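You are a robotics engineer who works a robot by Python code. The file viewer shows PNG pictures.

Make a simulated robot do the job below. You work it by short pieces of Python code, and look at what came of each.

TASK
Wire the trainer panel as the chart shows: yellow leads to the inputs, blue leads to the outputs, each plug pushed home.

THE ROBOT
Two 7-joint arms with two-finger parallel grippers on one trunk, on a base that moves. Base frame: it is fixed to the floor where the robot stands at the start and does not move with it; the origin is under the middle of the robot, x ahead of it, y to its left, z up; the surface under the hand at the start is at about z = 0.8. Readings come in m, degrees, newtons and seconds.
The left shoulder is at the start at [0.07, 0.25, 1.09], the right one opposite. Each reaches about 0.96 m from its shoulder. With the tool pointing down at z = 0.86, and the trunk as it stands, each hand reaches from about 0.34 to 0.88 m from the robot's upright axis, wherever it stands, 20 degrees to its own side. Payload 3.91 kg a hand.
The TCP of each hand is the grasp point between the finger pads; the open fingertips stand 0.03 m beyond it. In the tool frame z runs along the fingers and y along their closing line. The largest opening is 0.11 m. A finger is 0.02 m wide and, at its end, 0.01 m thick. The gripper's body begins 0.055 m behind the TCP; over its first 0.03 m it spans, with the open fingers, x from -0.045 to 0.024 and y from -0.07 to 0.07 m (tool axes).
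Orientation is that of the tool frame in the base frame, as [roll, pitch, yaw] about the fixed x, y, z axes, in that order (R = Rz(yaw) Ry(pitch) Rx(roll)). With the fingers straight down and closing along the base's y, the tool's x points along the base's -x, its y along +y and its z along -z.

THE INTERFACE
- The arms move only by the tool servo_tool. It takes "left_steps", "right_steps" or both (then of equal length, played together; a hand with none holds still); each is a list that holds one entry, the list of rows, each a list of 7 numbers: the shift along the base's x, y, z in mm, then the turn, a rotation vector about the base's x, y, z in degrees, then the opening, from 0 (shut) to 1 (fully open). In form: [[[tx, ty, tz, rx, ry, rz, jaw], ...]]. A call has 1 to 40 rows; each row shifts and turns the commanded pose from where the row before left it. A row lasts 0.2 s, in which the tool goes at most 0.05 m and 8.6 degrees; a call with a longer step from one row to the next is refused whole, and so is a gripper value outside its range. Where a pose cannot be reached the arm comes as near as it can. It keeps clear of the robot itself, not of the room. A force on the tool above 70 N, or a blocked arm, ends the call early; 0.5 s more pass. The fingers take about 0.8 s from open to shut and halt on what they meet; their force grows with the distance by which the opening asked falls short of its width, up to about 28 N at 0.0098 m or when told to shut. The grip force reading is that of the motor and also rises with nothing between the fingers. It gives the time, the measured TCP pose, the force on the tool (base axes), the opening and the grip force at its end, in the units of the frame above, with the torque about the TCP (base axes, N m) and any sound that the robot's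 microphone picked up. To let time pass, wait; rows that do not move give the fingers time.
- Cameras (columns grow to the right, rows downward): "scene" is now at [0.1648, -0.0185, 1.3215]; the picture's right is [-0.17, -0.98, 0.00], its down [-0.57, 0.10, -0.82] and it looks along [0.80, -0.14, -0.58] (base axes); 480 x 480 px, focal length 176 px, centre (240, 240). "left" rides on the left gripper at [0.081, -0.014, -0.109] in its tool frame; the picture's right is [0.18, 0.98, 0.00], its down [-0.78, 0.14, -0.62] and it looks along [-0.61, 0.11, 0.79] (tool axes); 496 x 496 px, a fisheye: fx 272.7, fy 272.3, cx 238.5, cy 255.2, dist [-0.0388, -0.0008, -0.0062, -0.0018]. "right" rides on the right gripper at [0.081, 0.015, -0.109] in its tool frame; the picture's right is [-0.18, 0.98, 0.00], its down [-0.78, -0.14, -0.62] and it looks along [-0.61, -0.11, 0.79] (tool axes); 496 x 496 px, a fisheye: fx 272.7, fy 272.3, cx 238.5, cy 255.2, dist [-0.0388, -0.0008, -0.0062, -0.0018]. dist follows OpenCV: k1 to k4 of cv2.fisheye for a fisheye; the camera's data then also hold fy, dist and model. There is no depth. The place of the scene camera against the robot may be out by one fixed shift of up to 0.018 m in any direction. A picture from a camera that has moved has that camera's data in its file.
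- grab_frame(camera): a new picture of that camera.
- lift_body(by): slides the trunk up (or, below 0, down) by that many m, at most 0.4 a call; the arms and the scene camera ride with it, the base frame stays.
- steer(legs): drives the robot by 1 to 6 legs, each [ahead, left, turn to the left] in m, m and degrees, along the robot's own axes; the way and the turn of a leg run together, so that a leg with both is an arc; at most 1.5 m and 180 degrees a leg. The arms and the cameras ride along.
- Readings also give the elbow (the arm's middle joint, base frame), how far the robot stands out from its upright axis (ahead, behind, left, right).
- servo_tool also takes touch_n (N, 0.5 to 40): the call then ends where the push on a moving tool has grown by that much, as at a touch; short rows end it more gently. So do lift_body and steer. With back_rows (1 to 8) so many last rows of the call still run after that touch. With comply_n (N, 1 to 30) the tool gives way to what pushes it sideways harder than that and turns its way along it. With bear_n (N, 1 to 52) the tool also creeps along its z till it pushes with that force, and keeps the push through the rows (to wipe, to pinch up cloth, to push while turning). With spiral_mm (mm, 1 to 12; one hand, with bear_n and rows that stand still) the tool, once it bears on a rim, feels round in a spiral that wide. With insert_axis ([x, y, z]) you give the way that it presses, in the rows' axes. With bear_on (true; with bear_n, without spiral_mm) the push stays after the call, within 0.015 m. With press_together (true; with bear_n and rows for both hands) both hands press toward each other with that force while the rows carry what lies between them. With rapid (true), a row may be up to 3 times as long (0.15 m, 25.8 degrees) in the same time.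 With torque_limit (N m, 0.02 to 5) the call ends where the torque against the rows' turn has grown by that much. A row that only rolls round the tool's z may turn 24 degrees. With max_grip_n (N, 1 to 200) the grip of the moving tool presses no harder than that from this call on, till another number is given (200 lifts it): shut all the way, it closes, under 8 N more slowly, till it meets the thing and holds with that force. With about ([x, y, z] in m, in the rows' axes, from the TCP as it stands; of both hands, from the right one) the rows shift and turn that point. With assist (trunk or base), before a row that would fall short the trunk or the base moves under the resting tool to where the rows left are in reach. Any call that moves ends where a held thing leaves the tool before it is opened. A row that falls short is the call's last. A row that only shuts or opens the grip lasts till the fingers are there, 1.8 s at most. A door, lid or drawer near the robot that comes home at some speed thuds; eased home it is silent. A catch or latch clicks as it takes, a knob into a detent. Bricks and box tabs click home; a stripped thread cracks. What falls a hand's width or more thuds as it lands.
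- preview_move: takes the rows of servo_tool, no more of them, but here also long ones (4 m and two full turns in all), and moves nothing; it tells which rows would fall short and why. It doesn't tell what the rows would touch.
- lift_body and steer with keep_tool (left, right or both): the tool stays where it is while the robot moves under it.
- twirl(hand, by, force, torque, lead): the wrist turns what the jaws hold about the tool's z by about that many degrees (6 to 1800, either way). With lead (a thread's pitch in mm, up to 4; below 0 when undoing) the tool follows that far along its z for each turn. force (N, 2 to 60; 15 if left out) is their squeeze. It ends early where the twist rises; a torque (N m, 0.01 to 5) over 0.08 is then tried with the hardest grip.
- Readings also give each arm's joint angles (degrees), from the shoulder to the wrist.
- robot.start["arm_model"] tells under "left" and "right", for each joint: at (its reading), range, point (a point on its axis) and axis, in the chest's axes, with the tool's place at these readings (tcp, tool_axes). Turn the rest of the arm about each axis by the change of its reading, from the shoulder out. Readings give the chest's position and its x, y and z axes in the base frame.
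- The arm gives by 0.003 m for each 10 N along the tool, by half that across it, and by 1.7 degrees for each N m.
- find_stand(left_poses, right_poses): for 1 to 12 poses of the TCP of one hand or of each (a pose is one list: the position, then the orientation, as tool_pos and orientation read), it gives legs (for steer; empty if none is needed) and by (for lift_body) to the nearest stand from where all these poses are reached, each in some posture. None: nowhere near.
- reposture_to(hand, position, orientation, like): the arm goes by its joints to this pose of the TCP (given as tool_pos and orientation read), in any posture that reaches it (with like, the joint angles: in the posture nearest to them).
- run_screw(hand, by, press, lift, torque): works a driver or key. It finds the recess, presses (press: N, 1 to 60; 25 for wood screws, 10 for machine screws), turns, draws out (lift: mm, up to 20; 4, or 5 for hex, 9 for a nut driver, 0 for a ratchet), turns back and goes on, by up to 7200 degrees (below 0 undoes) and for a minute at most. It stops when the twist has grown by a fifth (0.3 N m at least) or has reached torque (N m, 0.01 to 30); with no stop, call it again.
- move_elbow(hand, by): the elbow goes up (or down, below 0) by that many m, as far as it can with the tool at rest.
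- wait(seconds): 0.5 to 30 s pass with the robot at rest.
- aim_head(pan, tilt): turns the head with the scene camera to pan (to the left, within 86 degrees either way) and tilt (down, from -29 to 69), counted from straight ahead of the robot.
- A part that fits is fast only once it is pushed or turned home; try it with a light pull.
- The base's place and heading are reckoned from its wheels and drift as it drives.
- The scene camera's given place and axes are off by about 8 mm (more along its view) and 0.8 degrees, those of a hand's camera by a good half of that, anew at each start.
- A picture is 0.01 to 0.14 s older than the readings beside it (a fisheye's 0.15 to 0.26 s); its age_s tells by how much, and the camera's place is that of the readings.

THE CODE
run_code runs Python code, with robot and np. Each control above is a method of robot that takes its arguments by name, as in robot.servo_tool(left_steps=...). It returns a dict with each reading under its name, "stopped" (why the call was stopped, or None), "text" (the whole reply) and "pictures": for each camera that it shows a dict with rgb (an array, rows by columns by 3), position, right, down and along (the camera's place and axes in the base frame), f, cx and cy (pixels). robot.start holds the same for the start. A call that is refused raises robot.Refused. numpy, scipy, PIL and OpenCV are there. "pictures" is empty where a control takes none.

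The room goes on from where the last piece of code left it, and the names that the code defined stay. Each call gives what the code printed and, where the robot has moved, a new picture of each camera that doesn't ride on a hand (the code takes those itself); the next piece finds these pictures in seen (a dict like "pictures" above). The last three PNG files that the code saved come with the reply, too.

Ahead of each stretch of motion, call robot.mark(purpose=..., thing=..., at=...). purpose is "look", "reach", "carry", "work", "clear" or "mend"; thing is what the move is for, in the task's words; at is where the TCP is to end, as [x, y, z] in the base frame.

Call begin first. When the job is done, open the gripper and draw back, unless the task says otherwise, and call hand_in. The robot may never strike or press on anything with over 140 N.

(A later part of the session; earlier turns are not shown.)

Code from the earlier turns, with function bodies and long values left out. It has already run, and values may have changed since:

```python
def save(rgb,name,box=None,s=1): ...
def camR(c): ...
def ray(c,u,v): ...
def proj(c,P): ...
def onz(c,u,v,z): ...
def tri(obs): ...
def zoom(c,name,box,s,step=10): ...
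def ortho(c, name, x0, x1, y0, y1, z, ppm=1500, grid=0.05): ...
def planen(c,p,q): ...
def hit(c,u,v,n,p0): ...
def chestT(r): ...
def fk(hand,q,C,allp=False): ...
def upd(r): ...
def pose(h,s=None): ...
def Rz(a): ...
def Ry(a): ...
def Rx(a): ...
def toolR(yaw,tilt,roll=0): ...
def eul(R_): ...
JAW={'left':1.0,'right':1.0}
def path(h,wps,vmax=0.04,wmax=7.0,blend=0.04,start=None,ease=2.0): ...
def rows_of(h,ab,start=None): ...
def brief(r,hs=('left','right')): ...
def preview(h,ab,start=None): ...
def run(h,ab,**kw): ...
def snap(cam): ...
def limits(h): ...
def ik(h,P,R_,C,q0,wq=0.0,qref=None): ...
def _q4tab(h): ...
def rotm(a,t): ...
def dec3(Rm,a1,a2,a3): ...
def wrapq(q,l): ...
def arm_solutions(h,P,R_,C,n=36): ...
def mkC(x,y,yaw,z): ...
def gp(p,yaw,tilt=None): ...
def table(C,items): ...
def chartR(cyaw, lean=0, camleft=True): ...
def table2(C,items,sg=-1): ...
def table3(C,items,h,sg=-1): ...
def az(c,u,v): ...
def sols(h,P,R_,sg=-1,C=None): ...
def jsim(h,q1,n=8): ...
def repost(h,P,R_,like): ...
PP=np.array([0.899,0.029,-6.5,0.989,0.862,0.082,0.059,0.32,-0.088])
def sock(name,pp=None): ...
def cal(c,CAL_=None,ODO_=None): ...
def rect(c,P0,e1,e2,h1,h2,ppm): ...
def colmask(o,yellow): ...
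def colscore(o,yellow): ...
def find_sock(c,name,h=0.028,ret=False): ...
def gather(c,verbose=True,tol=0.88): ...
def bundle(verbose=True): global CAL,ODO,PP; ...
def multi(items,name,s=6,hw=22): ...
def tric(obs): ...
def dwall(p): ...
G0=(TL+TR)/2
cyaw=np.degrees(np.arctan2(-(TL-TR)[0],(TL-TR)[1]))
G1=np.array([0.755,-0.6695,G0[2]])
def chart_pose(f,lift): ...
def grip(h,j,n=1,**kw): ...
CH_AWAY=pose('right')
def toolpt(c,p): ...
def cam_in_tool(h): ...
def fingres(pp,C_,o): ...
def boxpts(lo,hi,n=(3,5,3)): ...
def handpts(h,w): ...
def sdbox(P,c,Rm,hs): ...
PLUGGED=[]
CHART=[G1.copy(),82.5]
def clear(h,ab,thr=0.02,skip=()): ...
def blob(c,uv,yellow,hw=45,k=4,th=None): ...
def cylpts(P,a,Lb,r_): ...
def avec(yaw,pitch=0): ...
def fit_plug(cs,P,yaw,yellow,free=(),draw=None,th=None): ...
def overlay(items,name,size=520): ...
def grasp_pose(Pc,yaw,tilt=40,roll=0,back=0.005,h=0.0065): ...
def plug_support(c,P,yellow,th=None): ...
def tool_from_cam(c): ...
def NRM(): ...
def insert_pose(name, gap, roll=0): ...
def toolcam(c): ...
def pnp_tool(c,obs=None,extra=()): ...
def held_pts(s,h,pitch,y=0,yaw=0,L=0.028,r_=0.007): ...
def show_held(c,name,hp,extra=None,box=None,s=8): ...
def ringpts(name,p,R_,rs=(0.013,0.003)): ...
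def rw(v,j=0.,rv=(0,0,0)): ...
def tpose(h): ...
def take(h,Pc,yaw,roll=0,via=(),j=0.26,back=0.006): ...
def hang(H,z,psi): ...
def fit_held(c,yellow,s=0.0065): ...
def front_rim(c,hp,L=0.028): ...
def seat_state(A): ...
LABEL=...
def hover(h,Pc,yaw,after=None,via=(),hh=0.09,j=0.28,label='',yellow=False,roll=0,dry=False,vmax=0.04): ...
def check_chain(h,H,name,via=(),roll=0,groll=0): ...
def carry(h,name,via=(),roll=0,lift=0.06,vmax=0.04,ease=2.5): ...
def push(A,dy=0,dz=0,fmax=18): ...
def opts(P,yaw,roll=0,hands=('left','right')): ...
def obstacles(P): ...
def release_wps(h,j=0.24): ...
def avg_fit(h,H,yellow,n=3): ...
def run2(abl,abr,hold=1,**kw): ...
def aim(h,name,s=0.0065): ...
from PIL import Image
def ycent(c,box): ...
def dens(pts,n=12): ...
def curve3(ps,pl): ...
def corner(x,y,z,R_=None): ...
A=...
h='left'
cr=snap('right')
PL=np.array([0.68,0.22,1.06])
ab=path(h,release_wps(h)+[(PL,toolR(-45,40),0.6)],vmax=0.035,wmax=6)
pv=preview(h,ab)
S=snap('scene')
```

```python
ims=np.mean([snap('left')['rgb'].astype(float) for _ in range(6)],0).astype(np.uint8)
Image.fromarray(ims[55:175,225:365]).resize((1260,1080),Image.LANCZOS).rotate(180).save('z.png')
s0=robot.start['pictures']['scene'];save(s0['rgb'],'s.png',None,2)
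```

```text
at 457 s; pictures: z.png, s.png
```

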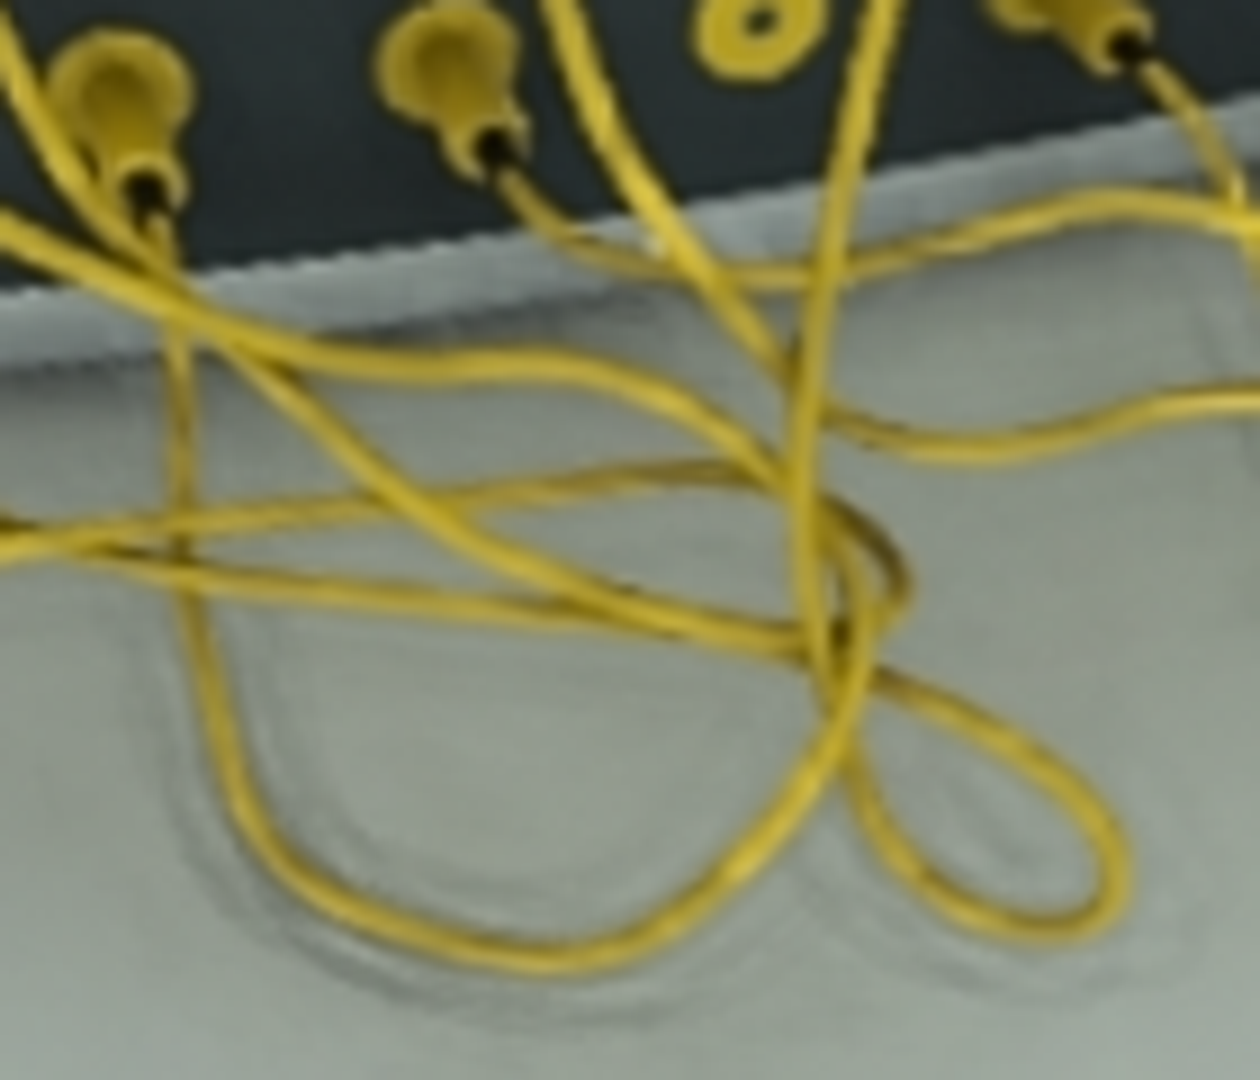

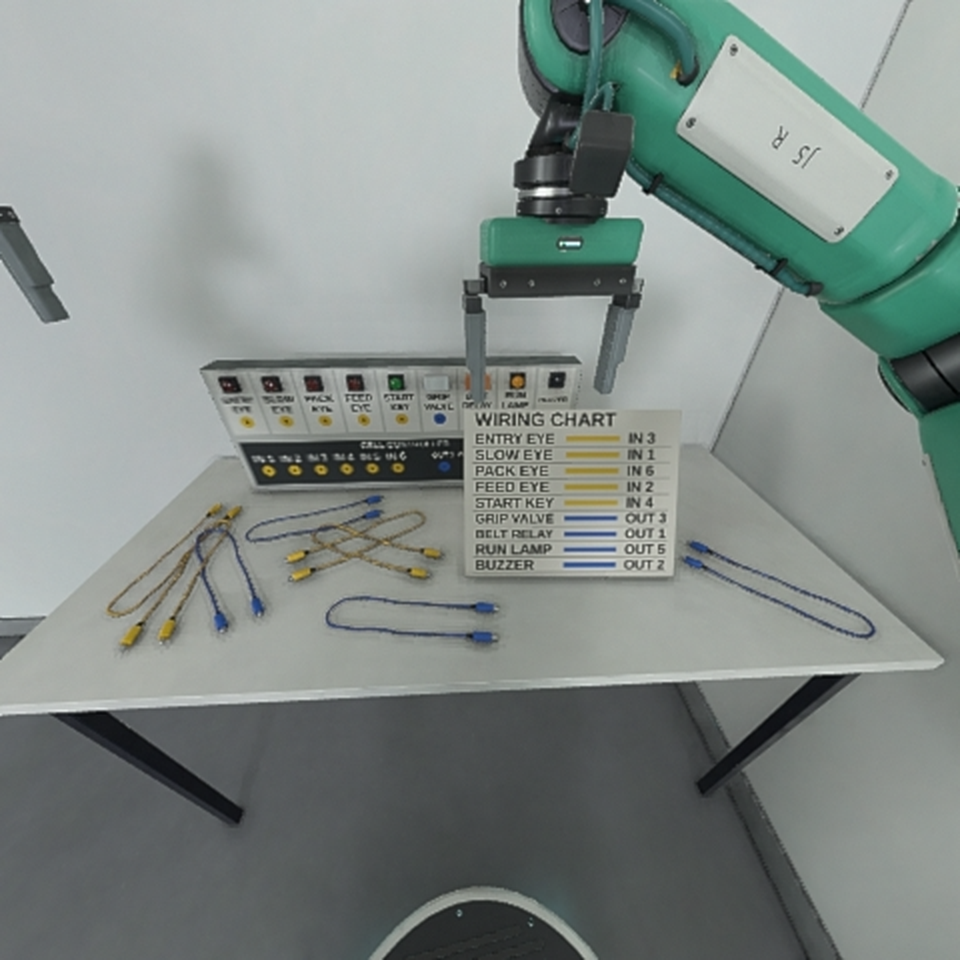

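```python
import cv2
def chart_lines(G,cy):
    Qc=Rz(cy);f=lambda x,y,z:G+Qc@np.array([x,y,z]);zb=-0.2607
    L=[(f(0,-.19,0),f(0,.19,0)),(f(0,.19,0),f(-.15,.19,zb)),(f(0,-.19,0),f(-.15,-.19,zb)),(f(-.15,-.19,zb),f(-.15,.19,zb)),(f(.043,-.19,zb),f(.043,.19,zb)),(f(.043,.19,zb),f(-.15,.19,zb)),(f(.043,-.19,zb),f(-.15,-.19,zb))]
    for s in(1,-1): L+=[(f(.035,s*.115,zb),f(-.04,s*.115,-0.07)),(f(.035,s*.115,zb),f(-.15,s*.115,zb))]
    return L
def draw_chart(c,G,cy,name,k=2):
    cc=cal(c);im=cv2.resize(c['rgb'],None,fx=k,fy=k,interpolation=cv2.INTER_CUBIC).copy()
    for a,b in chart_lines(G,cy):
        for t in np.linspace(0,1,25):
            P=a+(b-a)*t
            if (P-cc['position'])@cc['along']<0.01: continue
            u=np.array(proj(cc,P)).ravel();cv2.circle(im,(int((u[0]+.5)*k),int((u[1]+.5)*k)),1,(255,0,0),-1)
    Image.fromarray(im).save(name)
cr=snap('right');draw_chart(cr,G1,82.5,'r.png');draw_chart(S,G1,82.5,'s.png')
def cpose(x,y,cy,lift,j=0):
    Q=Rz(cy-82.5);return (np.array([x,y,G1[2]+lift])+Q@(CH_AWAY[0]-G1),Q@CH_AWAY[1],j)
def cstate(p,R_):
    Q=R_@CH_AWAY[1].T;return p-Q@(CH_AWAY[0]-G1),82.5+np.degrees(np.arctan2(Q[1,0],Q[0,0]))
GF=G0[:2]+[-0.02,0.015];bk=Rz(-10)[:2,0]
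GA=GF-bk*0.115
CW=[cpose(*G1[:2],82.5,0.03),cpose(0.67,-0.585,55,0.035),cpose(0.595,-0.43,15,0.03),cpose(*GA,-10,0.02)]
ab=path('right',[(CH_AWAY[0],CH_AWAY[1],0.4)]+CW+[cpose(*GF,-10,0.004)],vmax=0.03,wmax=6,ease=1.5)
preview('right',ab)
for p,R_,j in ab[3:]:
    G,cy=cstate(p,R_);cs=np.array([G+Rz(cy)@np.array([x,y,-0.26]) for x,y in((.043,.19),(.043,-.19),(-.15,-.19),(-.15,.19))])
    print(G.round(3),round(cy),cs[:,:2].round(2).tolist(),'wall',dwall(cs).min().round(3))
```

```text
every row is in reach
[ 0.755 -0.668  1.072] 83 [[0.57, -0.6], [0.95, -0.65], [0.92, -0.84], [0.55, -0.79]] wall 0.051
[ 0.754 -0.669  1.086] 82 [[0.57, -0.6], [0.95, -0.65], [0.92, -0.84], [0.55, -0.79]] wall 0.049
[ 0.744 -0.659  1.095] 79 [[0.57, -0.58], [0.94, -0.65], [0.9, -0.84], [0.53, -0.77]] wall 0.047
[ 0.726 -0.641  1.096] 73 [[0.56, -0.54], [0.92, -0.65], [0.87, -0.84], [0.5, -0.73]] wall 0.045
[ 0.708 -0.622  1.097] 67 [[0.55, -0.51], [0.9, -0.66], [0.83, -0.83], [0.48, -0.69]] wall 0.045
[ 0.69  -0.604  1.098] 61 [[0.54, -0.48], [0.88, -0.66], [0.78, -0.83], [0.45, -0.65]] wall 0.047
[ 0.673 -0.586  1.099] 55 [[0.54, -0.44], [0.85, -0.66], [0.74, -0.82], [0.43, -0.6]] wall 0.052
[ 0.66  -0.564  1.099] 50 [[0.54, -0.41], [0.83, -0.65], [0.71, -0.8], [0.42, -0.55]] wall 0.062
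[ 0.649 -0.541  1.098] 44 [[0.55, -0.37], [0.81, -0.65], [0.67, -0.78], [0.41, -0.51]] wall 0.077
[ 0.638 -0.518  1.097] 38 [[0.56, -0.34], [0.79, -0.64], [0.64, -0.76], [0.4, -0.46]] wall 0.094
[ 0.627 -0.495  1.096] 32 [[0.56, -0.31], [0.76, -0.63], [0.6, -0.74], [0.4, -0.41]] wall 0.114
[ 0.616 -0.472  1.096] 26 [[0.57, -0.28], [0.74, -0.62], [0.56, -0.71], [0.4, -0.37]] wall 0.136
[ 0.605 -0.449  1.095] 20 [[0.58, -0.26], [0.71, -0.61], [0.53, -0.68], [0.4, -0.32]] wall 0.16
[ 0.596 -0.425  1.094] 15 [[0.59, -0.23], [0.69, -0.6], [0.5, -0.65], [0.4, -0.28]] wall 0.188
[ 0.593 -0.398  1.092] 11 [[0.6, -0.2], [0.67, -0.58], [0.48, -0.61], [0.41, -0.24]] wall 0.22
[ 0.591 -0.369  1.091] 7 [[0.61, -0.18], [0.66, -0.55], [0.46, -0.58], [0.42, -0.2]] wall 0.254
[ 0.589 -0.341  1.089] 3 [[0.62, -0.15], [0.64, -0.53], [0.45, -0.54], [0.43, -0.16]] wall 0.289
[ 0.586 -0.313  1.088] -1 [[0.63, -0.12], [0.63, -0.5], [0.43, -0.5], [0.44, -0.12]] wall 0.325
[ 0.584 -0.285  1.086] -5 [[0.64, -0.1], [0.61, -0.48], [0.42, -0.46], [0.45, -0.08]] wall 0.362
[ 0.584 -0.259  1.084] -9 [[0.66, -0.08], [0.6, -0.45], [0.41, -0.42], [0.46, -0.05]] wall 0.393
[ 0.602 -0.252  1.081] -10 [[0.68, -0.07], [0.61, -0.45], [0.42, -0.41], [0.49, -0.04]] wall 0.401
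[ 0.631 -0.257  1.077] -10 [[0.71, -0.08], [0.64, -0.45], [0.45, -0.42], [0.52, -0.04]] wall 0.4
[ 0.66  -0.262  1.073] -10 [[0.73, -0.08], [0.67, -0.46], [0.48, -0.42], [0.54, -0.05]] wall 0.399
[ 0.686 -0.267  1.07 ] -10 [[0.76, -0.09], [0.69, -0.46], [0.5, -0.43], [0.57, -0.05]] wall 0.397
[ 0.694 -0.269  1.068] -10 [[0.77, -0.09], [0.7, -0.46], [0.51, -0.43], [0.58, -0.06]] wall 0.397
at 457 s; pictures: scene, r.png, s.png
```

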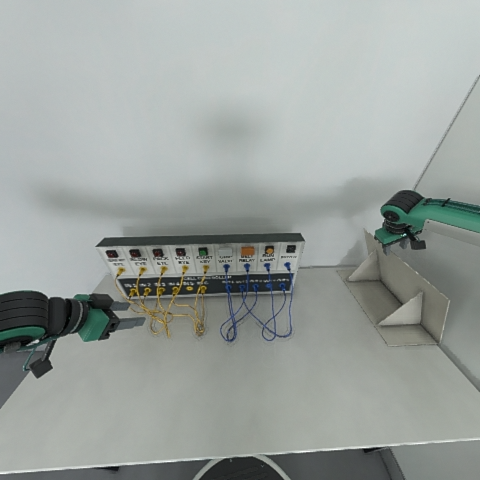

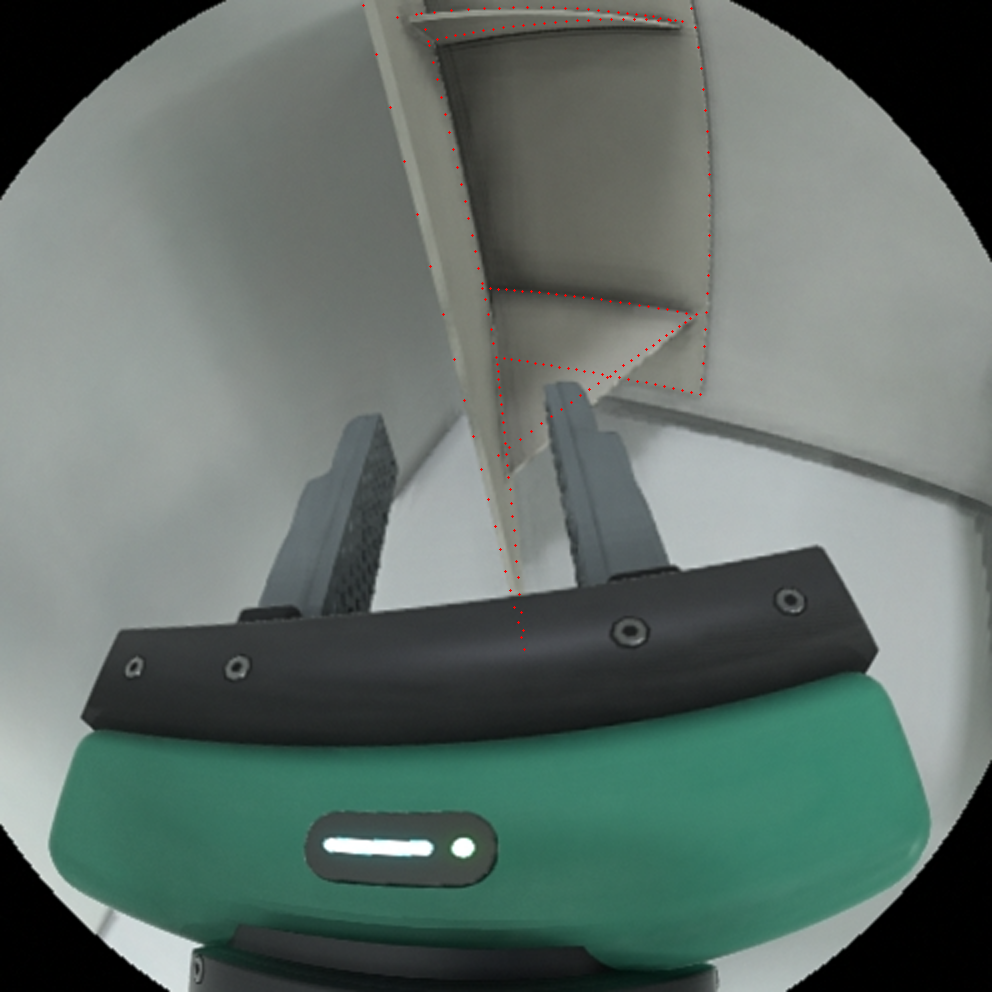

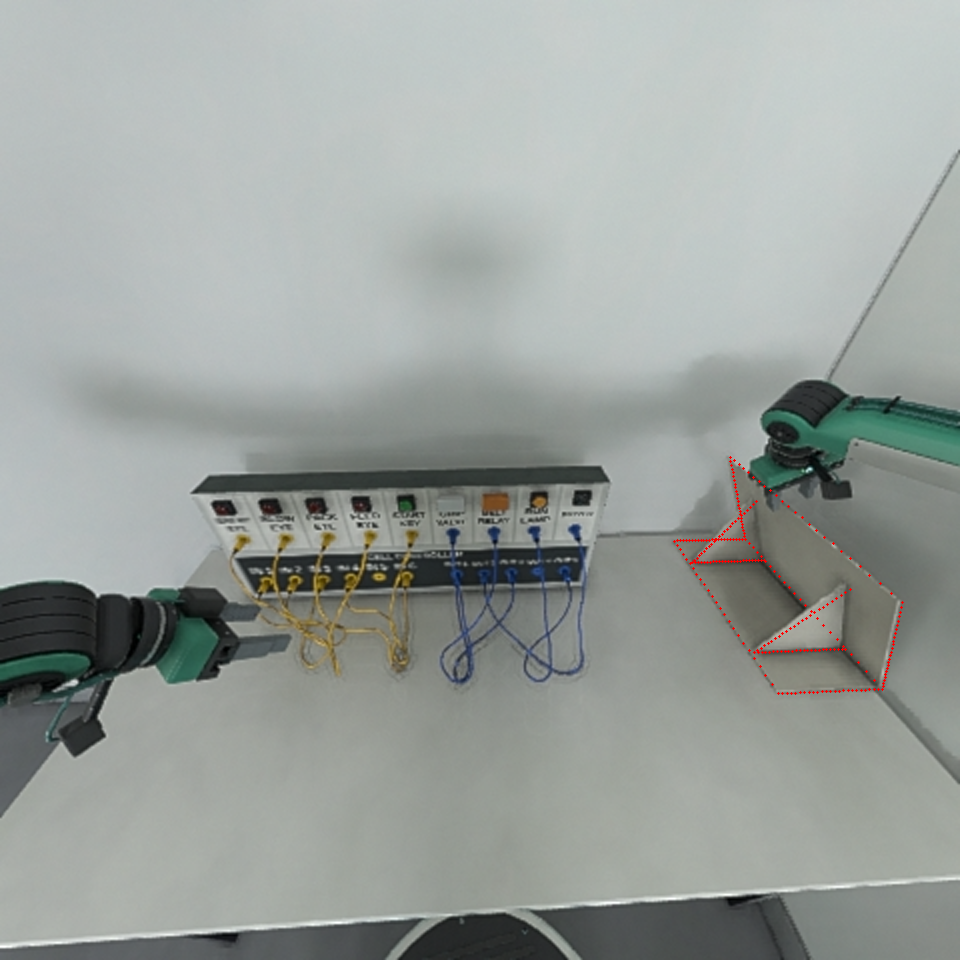

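```python
h='right'
robot.mark(purpose='reach',thing='wiring chart',at=[float(x) for x in CH_AWAY[0]])
ab=path(h,[(CH_AWAY[0],CH_AWAY[1],0.25)],vmax=0.022,ease=1.5,start=tpose(h))
r=run2(None,ab,hold=1)
if not r['stopped'] and np.linalg.norm(r['right_ft_force'])<3:
    r=grip(h,0)
    print(r['right_gripper_width'],r['right_ft_force'])
    if r['right_gripper_width']<0.005:
        robot.mark(purpose='carry',thing='wiring chart back to its place',at=[float(x) for x in cpose(*GF,-10,0)[0]])
        CW=[cpose(*G1[:2],82.5,0.03),cpose(0.67,-0.585,55,0.035),cpose(0.595,-0.43,15,0.03),cpose(*GA,-10,0.012)]
        ab=path(h,CW,vmax=0.024,wmax=5,ease=2.5)
        r=run2(None,ab,hold=2)
        G,cy=cstate(*tpose(h));print(G,cy)
        cr=snap('right');draw_chart(cr,G,cy,'r.png');cl=snap('left');draw_chart(cl,G,cy,'l.png')
```

```text
t 458.6 stopped: None
right [0.7557, -0.6868, 1.0326] [-149.6, 8.8, 177.8] F [0.2, -0.1, 0.0] M [0.03, 0.03, -0.02] w 0.0271 0.0 q [110.6, 76.0, -123.5, 88.3, 63.0, -77.5, 22.2] el [0.3712, -0.634, 1.2769]
  >> right joints allow a turn about the tool's z of: [150.0, -190.0]
t 459.7 stopped: None
right [0.756, -0.6864, 1.0324] [-149.6, 8.8, 177.8] F [-0.5, 1.3, 1.9] M [-0.06, -0.01, 0.0] w 0.0029 28.0 q [110.6, 76.0, -123.5, 88.2, 63.0, -77.5, 22.3] el [0.3712, -0.634, 1.2769]
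  >> right joints allow a turn about the tool's z of: [150.0, -190.0]
0.0029 [-0.5, 1.3, 1.9]
t 466.0 stopped: None
right [0.5654, -0.2491, 1.043] [-149.6, 8.6, 84.9] F [0.6, 0.3, -2.3] M [-0.02, -0.11, 0.03] w 0.0029 28.1 q [103.5, 53.4, -113.4, 123.7, 116.4, -92.2, 163.2] el [0.5105, -0.5594, 1.3041]
  >> right joints allow a turn about the tool's z of: [10.0, -340.0]
[ 0.5812 -0.2492  1.0748] -10.172659300530285
at 466 s; pictures: scene, r.png, l.png
```

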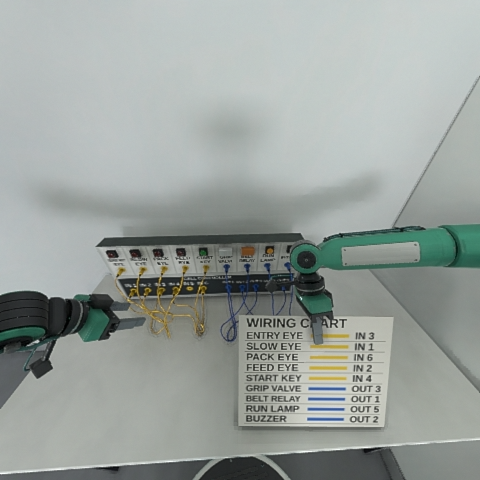

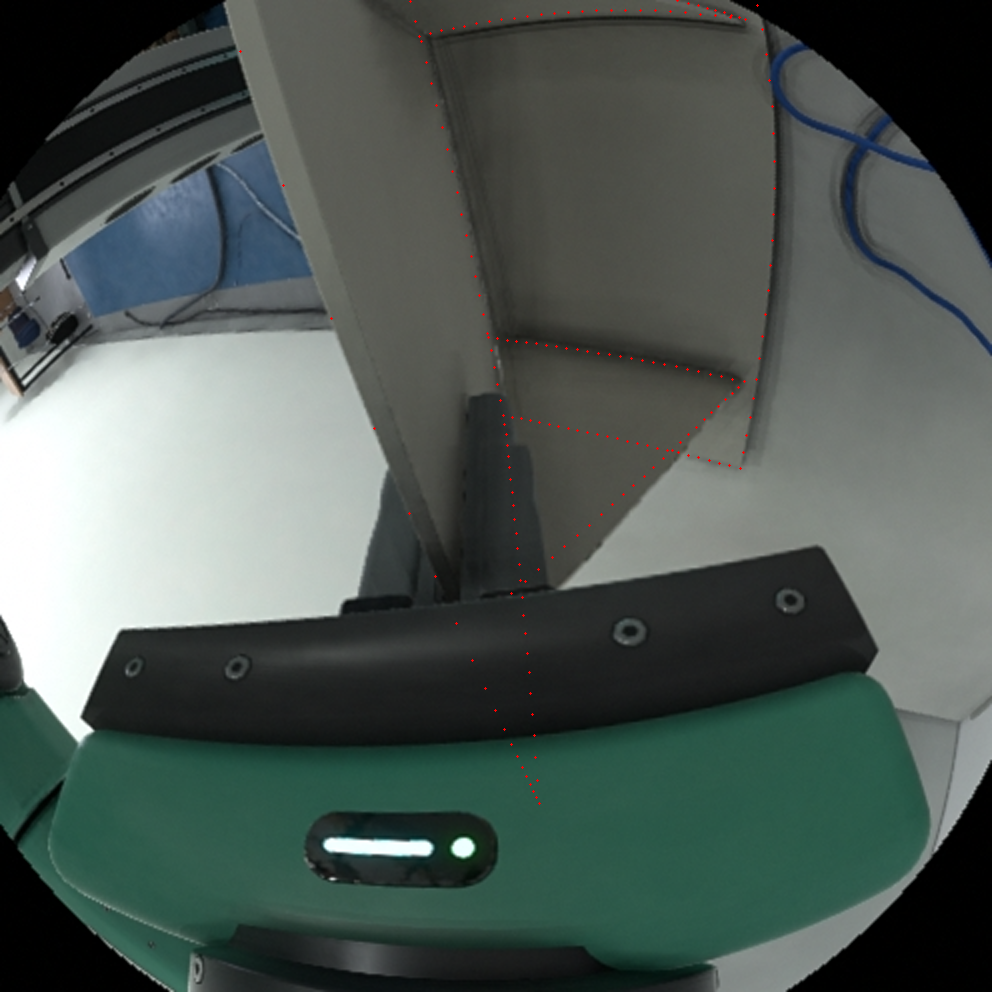

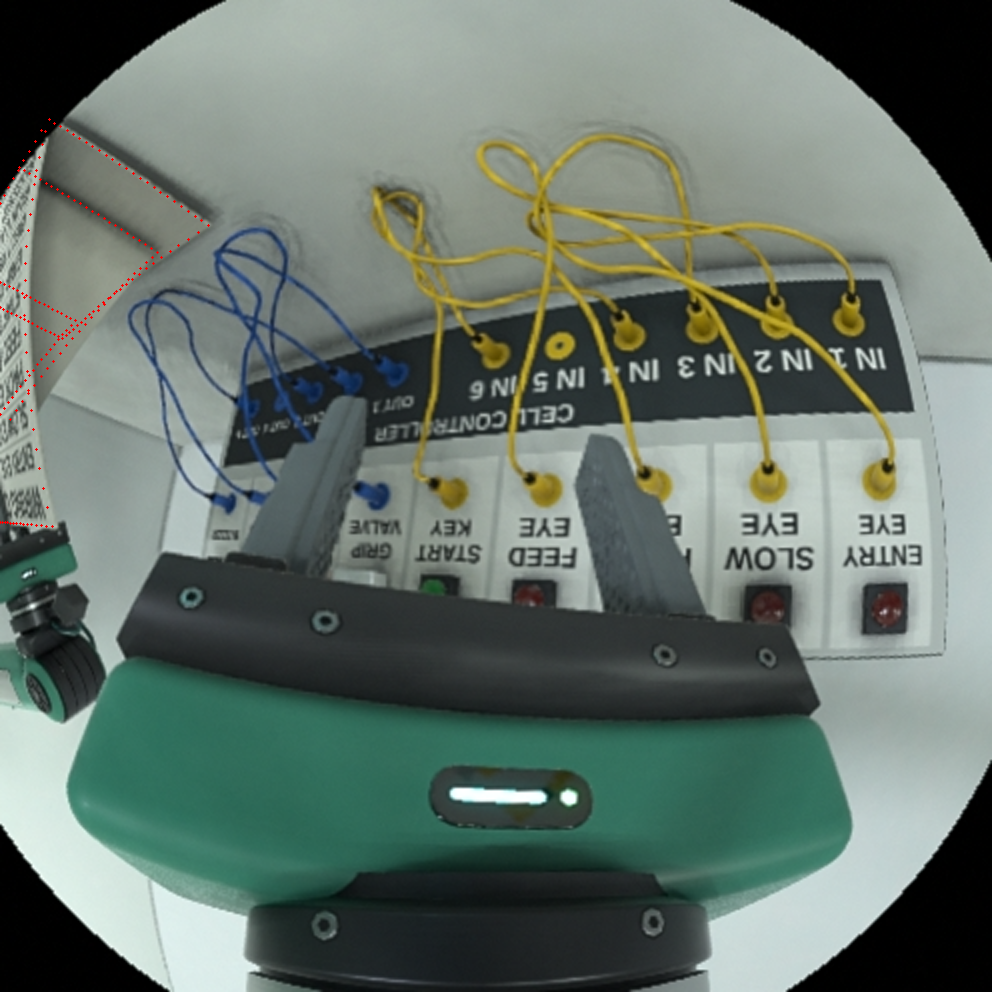

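```python
g1=GA+bk*0.02
ab=path(h,[cpose(*g1,-10,0.003),cpose(*GF,-10,0.003)],vmax=0.008,ease=1.5,start=tpose(h))
r=upd(robot.servo_tool(right_steps=[rows_of(h,ab,tpose(h))],touch_n=4));brief(r,(h,))
G,cy=cstate(*tpose(h));print(G,cy,G-G0)
cr=snap('right');draw_chart(cr,G,cy,'r.png');cl=snap('left');zoom(cl,'l.png',(20,80,220,280),5)
```

```text
t 471.2 stopped: None
right [0.6784, -0.2677, 1.0357] [-149.6, 8.7, 85.0] F [0.2, 0.1, -2.6] M [-0.04, -0.1, -0.02] w 0.0029 27.9 q [101.5, 46.8, -112.8, 102.6, 116.2, -97.4, 149.6] el [0.5472, -0.5271, 1.2971]
  >> right joints allow a turn about the tool's z of: [30.0, -320.0]
[ 0.6951 -0.2679  1.0677] -10.122685715985128 [-0.0194  0.0156  0.0035]
at 471 s; pictures: scene, r.png, l.png
```

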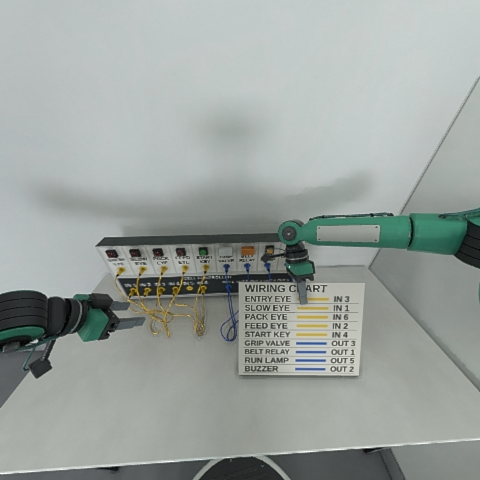

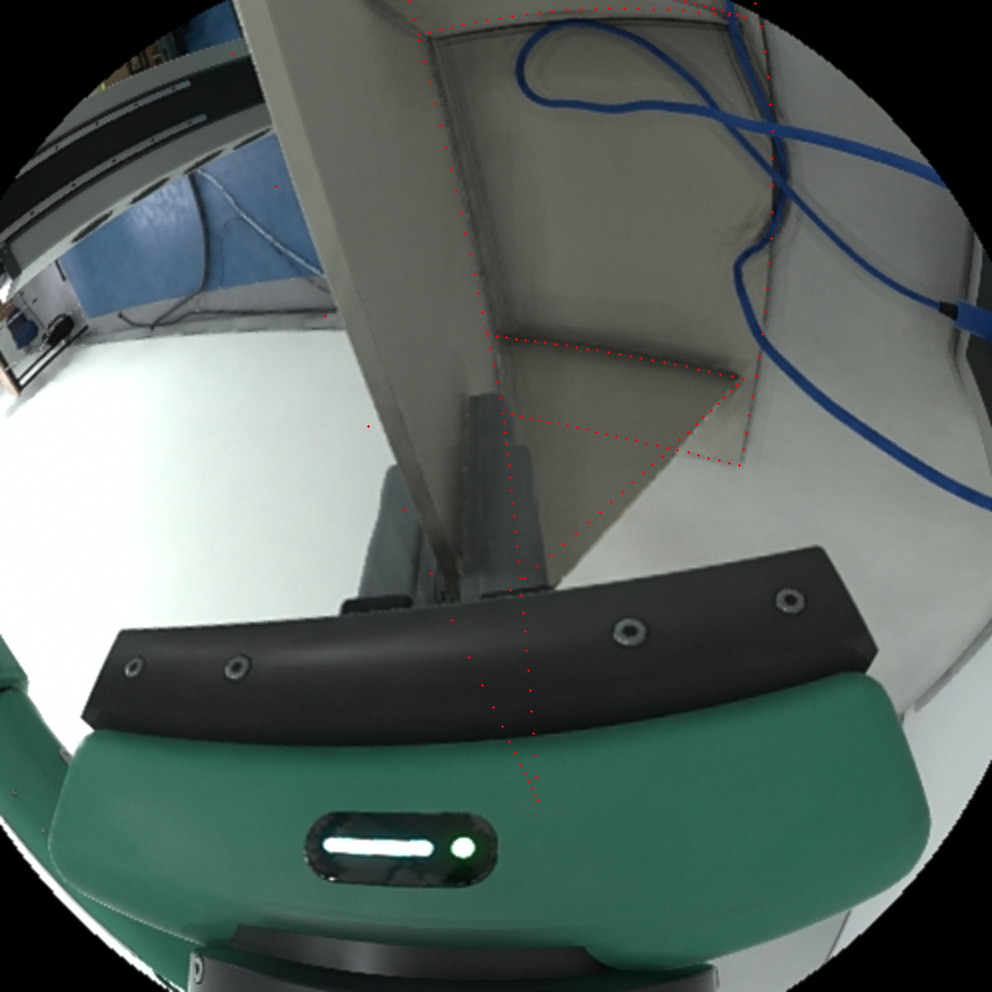

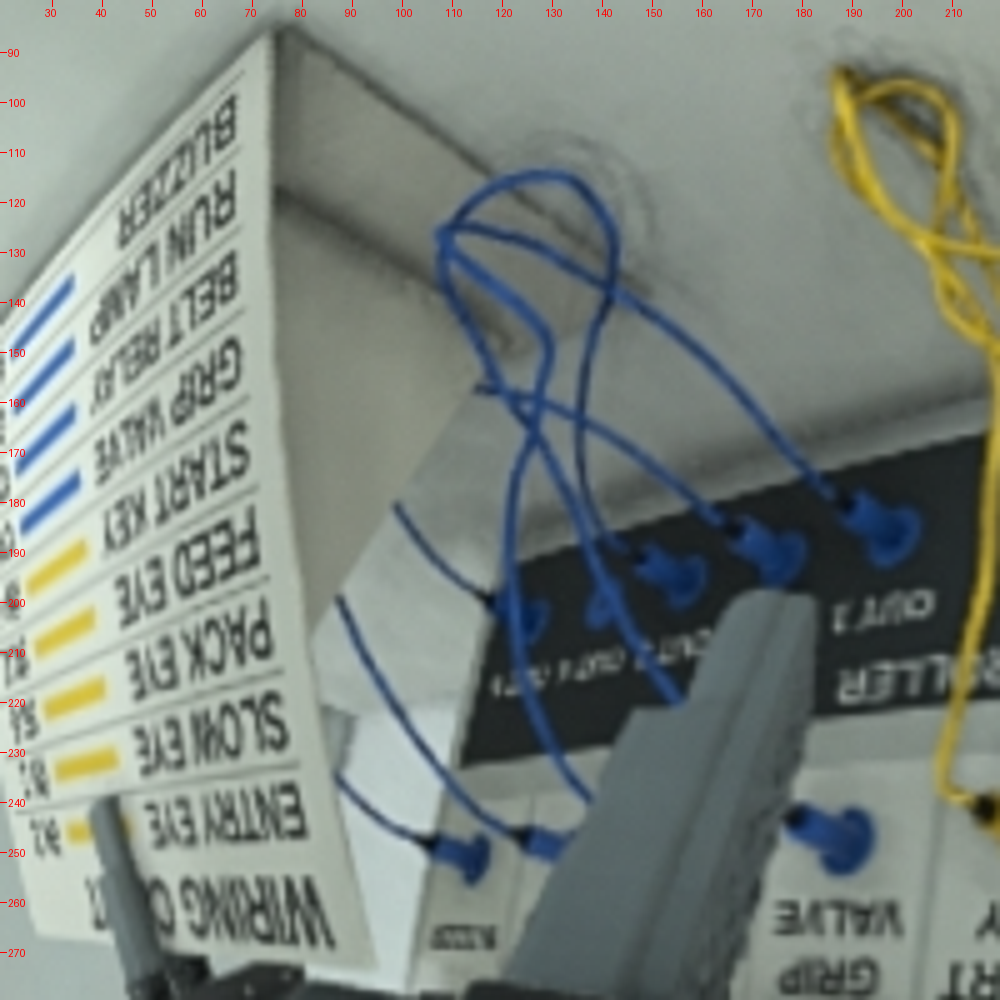

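```python
r=upd(robot.servo_tool(right_steps=[[rw((0,0,-0.0012),0)]*5],touch_n=3.0));brief(r,(h,))
G,cy=cstate(*tpose(h));print(G,cy,G-G0)
CHART=[np.array([G[0],G[1],G0[2]]),cy]
p,R_=tpose(h);U0=Rz(cy)@np.array([0.5,0,0.866])
PR=p+U0*0.10+[-0.04,-0.14,0.05]
robot.mark(purpose='clear',thing='wiring chart',at=[float(x) for x in PR])
grip(h,0.4)
p,R_=tpose(h)
ab=path(h,[(p+U0*0.10,R_,0.4),(PR,Rz(12)@R_,0.6)],vmax=0.03,ease=2,start=tpose(h))
clear(h,ab[4:],0.03);pv=preview(h,ab)
if 'every row is in reach' in pv['text']: run2(None,ab,hold=2)
S=snap('scene');draw_chart(S,G0,cyaw,'s.png');cr=snap('right');save(cr['rgb'],'r.png',None,2)
cl=snap('left');save(cl['rgb'],'l.png',None,2)
```

```text
t 472.3 stopped: stopped in row 3 (right hand): the force on the tool changed by as much as was asked; the commanded pose now lies on the row's line, as far along as the tool got
right [0.6794, -0.2677, 1.0349] [-149.6, 8.7, 85.0] F [-1.1, -0.3, -0.3] M [0.0, -0.14, 0.02] w 0.0029 28.0 q [101.4, 46.8, -112.8, 102.6, 116.1, -97.4, 149.5] el [0.5467, -0.5297, 1.3009]
  >> right joints allow a turn about the tool's z of: [30.0, -320.0] | stopped in row 3 (right hand): the force on the tool changed by as much as was asked; the commanded pose now lies on the row's line, as far along as the tool got
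[ 0.6953 -0.2681  1.0668] -10.17214435934089 [-0.0192  0.0155  0.0025]
t 473.1 stopped: None
right [0.6793, -0.2672, 1.0352] [-149.5, 8.8, 85.0] F [0.6, -0.5, -0.2] M [0.04, 0.02, -0.02] w 0.0439 0.1 q [101.4, 46.8, -112.8, 102.6, 116.2, -97.4, 149.6] el [0.5453, -0.5264, 1.2981]
  >> right joints allow a turn about the tool's z of: [30.0, -320.0]
clearance(<0.03): {} rows 7
every row is in reach
t 476.1 stopped: None
right [0.688, -0.417, 1.1711] [-149.6, 8.5, 97.1] F [-0.2, 0.1, -0.3] M [0.02, 0.01, -0.02] w 0.0656 0.1 q [121.2, 57.8, -119.7, 97.6, 113.5, -115.8, 121.8] el [0.461, -0.5779, 1.3607]
  >> right joints allow a turn about the tool's z of: [50.0, -290.0]
at 476 s; pictures: scene, s.png, r.png, l.png
```

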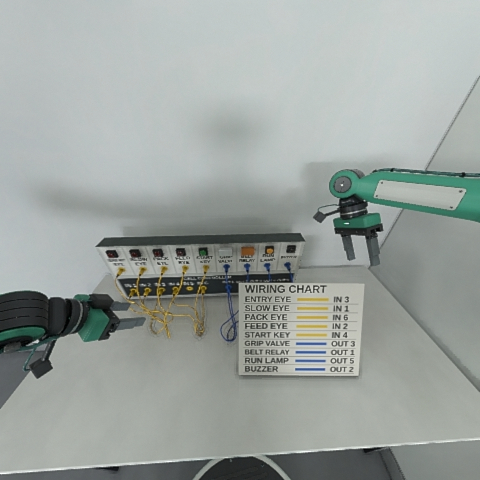

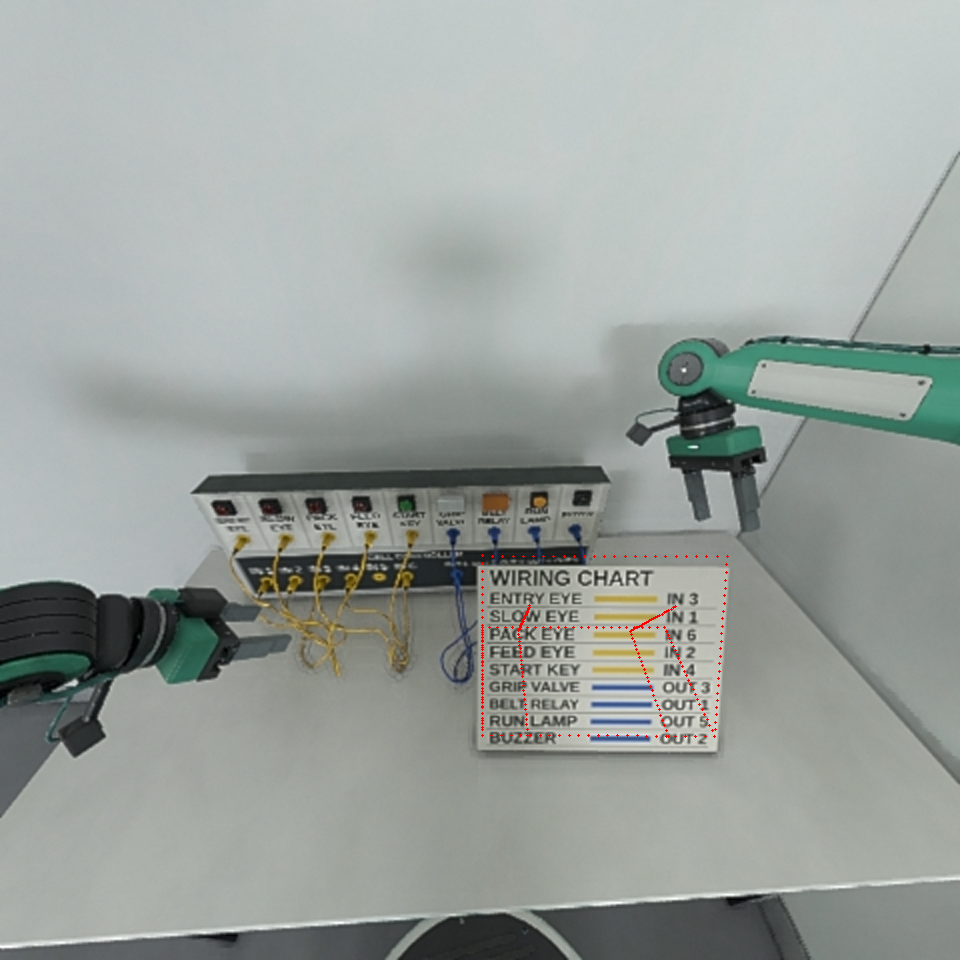

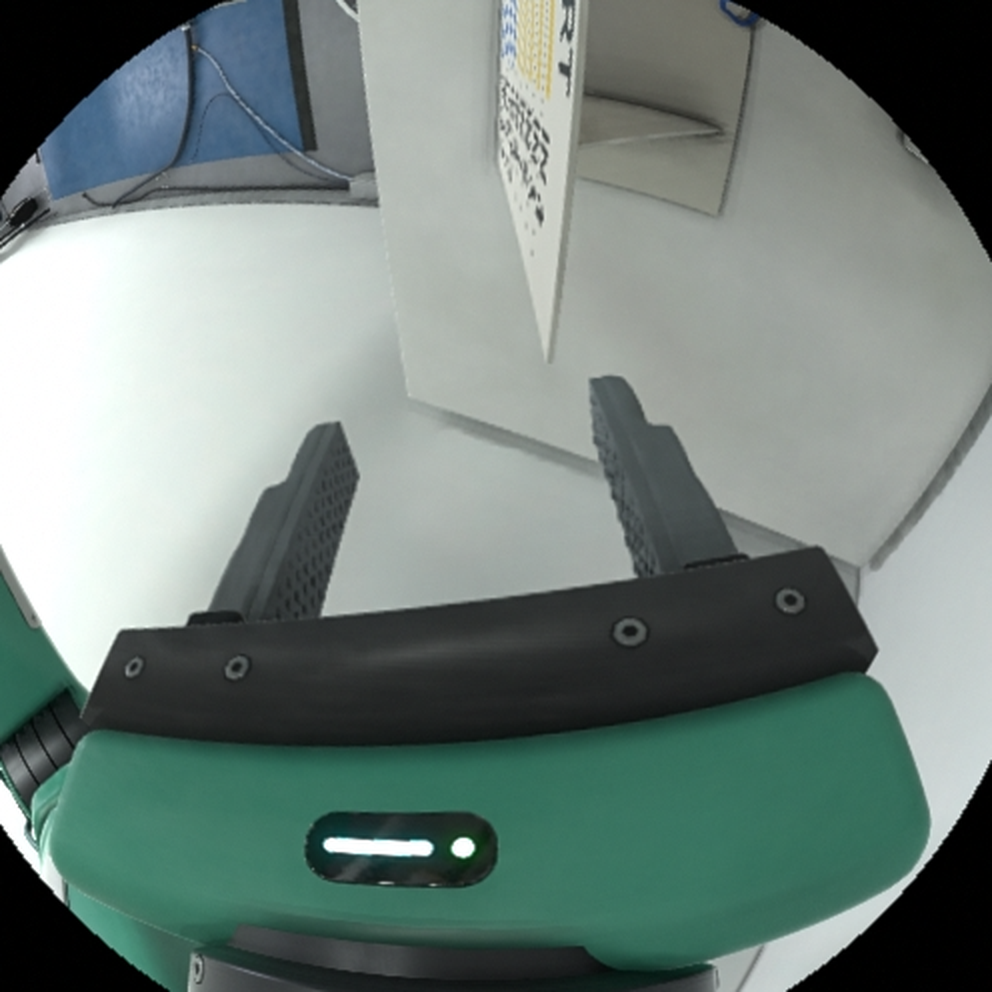

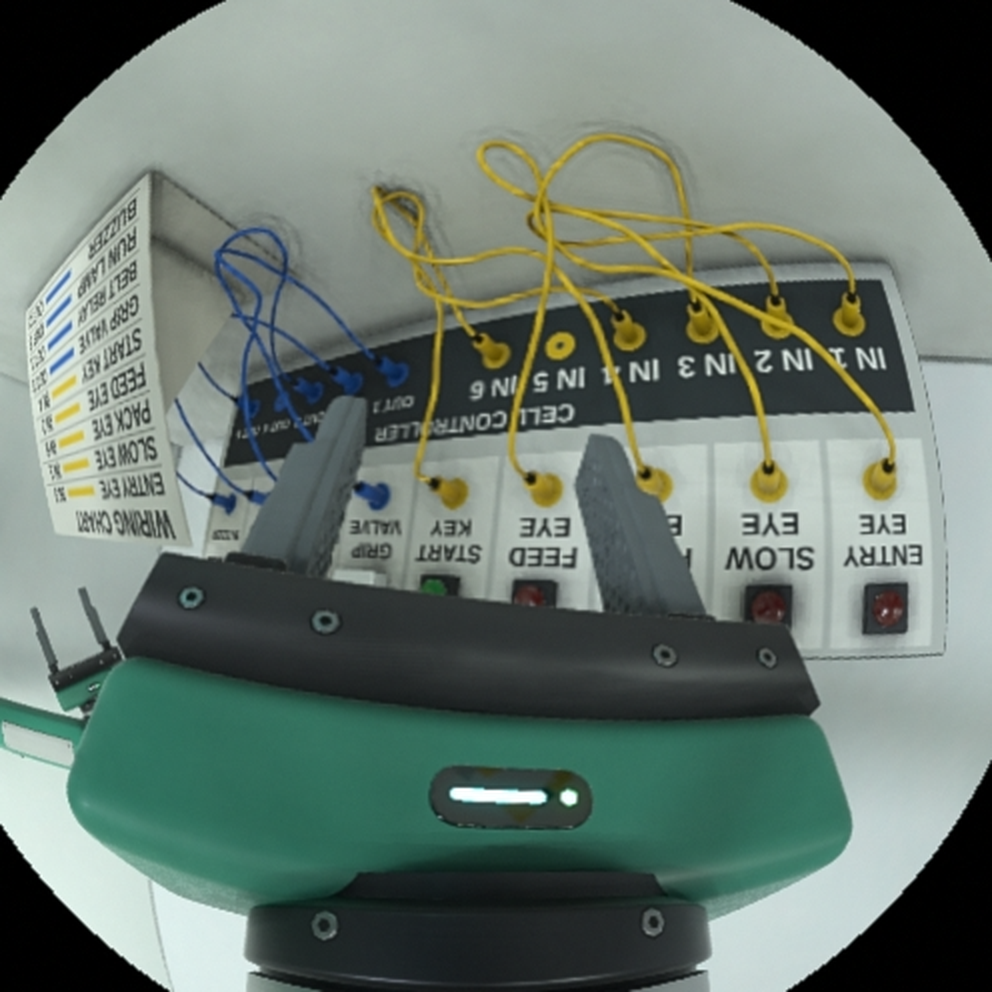

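```python
s0=dict(robot.start['pictures']['scene']);s0['cam']='scene';s0['early']=True
c0=cal(s0);Sc=cal(S)
for (a,b) in (((464,577),(478,751)),((673,577),(717,752))):
    A0=onz(c0,a[0]/2-.5,a[1]/2-.5,0.8015);A1=onz(Sc,b[0]/2-.5,b[1]/2-.5,0.8015);print('foot corner',A0.round(3),A1.round(3),'moved',np.linalg.norm(A1-A0).round(3))
cl=snap('left');cl['rgb']=np.mean([snap('left')['rgb'].astype(float) for _ in range(5)],0).astype(np.uint8)
obs=gather(cl,False)
Lc=cal(cl);Q=Rz(PP[2]);tiles=[]
for n in PLUGGED:
    u=np.array(proj(Lc,sock(n)-Q[:,0]*0.018)).ravel();x0,y0=int(u[0])-18,int(u[1])-18;k=6
    t=cv2.resize(cl['rgb'][y0:y0+36,x0:x0+36],None,fx=k,fy=k,interpolation=cv2.INTER_CUBIC)
    for d,r_,col in((0.028,0.007,(255,0,0)),(0.0,0.0125,(0,255,0))):
        for a in np.linspace(0,6.283,14,endpoint=False):
            w=np.array(proj(Lc,sock(n)+Q@np.array([-d,r_*np.cos(a),r_*np.sin(a)]))).ravel()
            cv2.circle(t,(int((w[0]-x0+.5)*k),int((w[1]-y0+.5)*k)),1,col,-1)
    t=np.ascontiguousarray(t[::-1,::-1]);cv2.putText(t,n,(4,16),0,0.55,(255,0,255),2);tiles.append(t)
Image.fromarray(np.vstack([np.hstack(tiles[i:i+6]) for i in range(0,18,6)])).save('z.png')
zoom(S,'a.png',(90,230,320,350),5)
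```

```text
foot corner [ 0.604 -0.072  0.802] [ 0.58  -0.06   0.802] moved 0.026
foot corner [ 0.538 -0.448  0.802] [ 0.515 -0.434  0.802] moved 0.027
at 476 s; pictures: z.png, a.png
```

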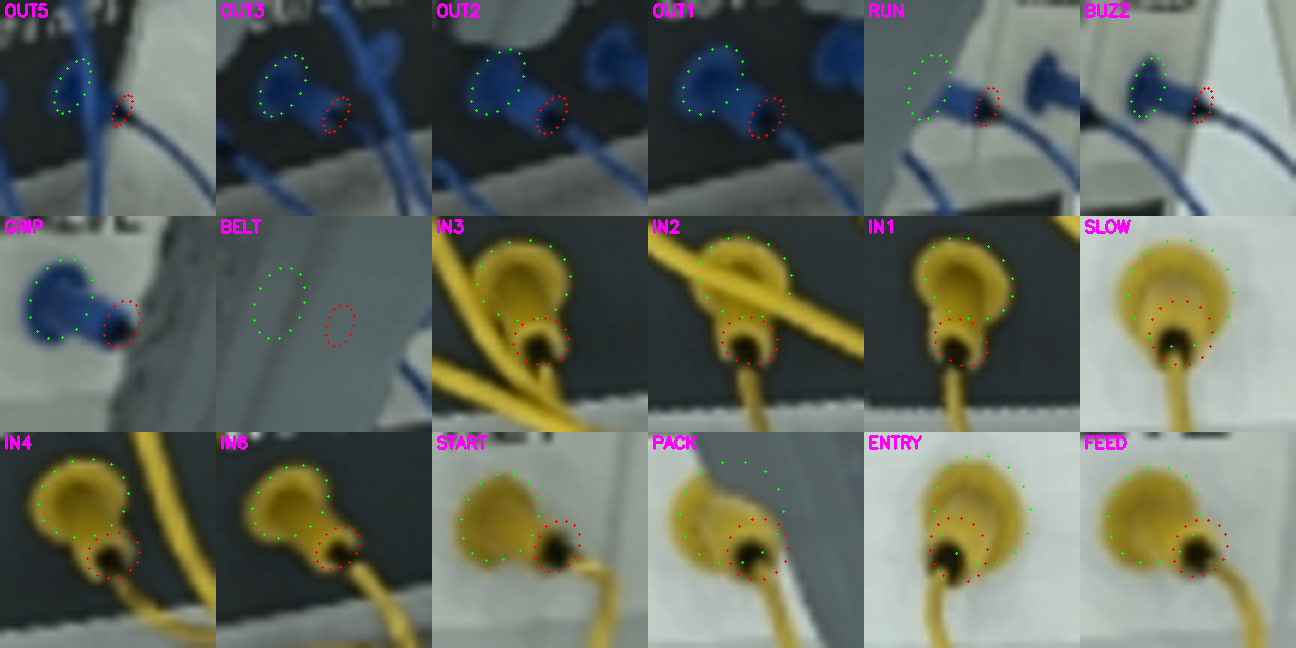

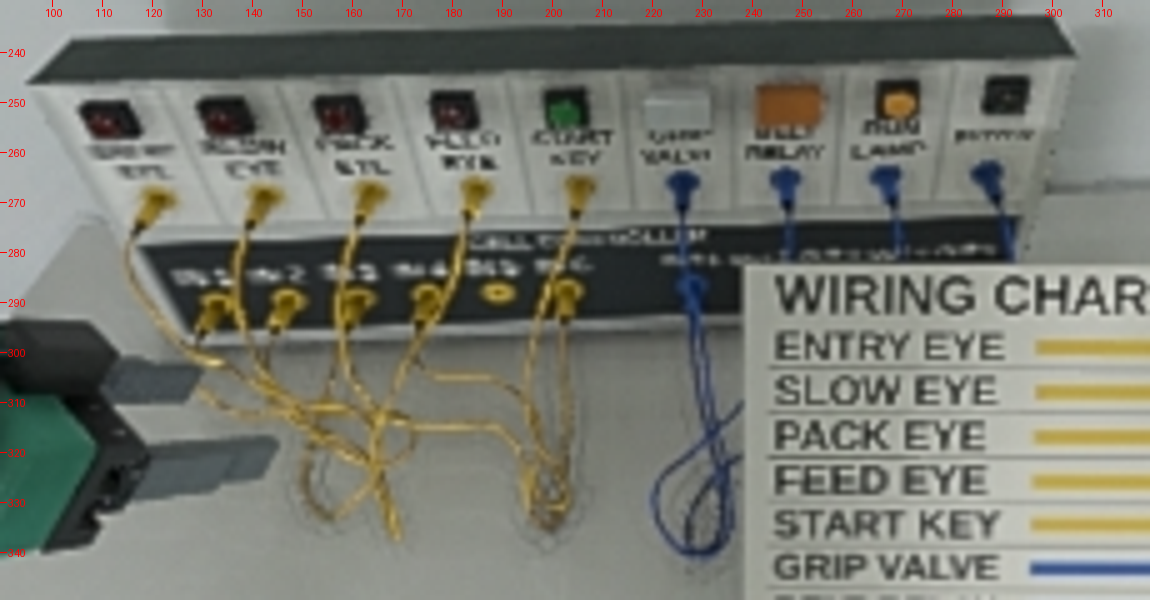

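Request:
hand_in()

```text
Handed in.
```

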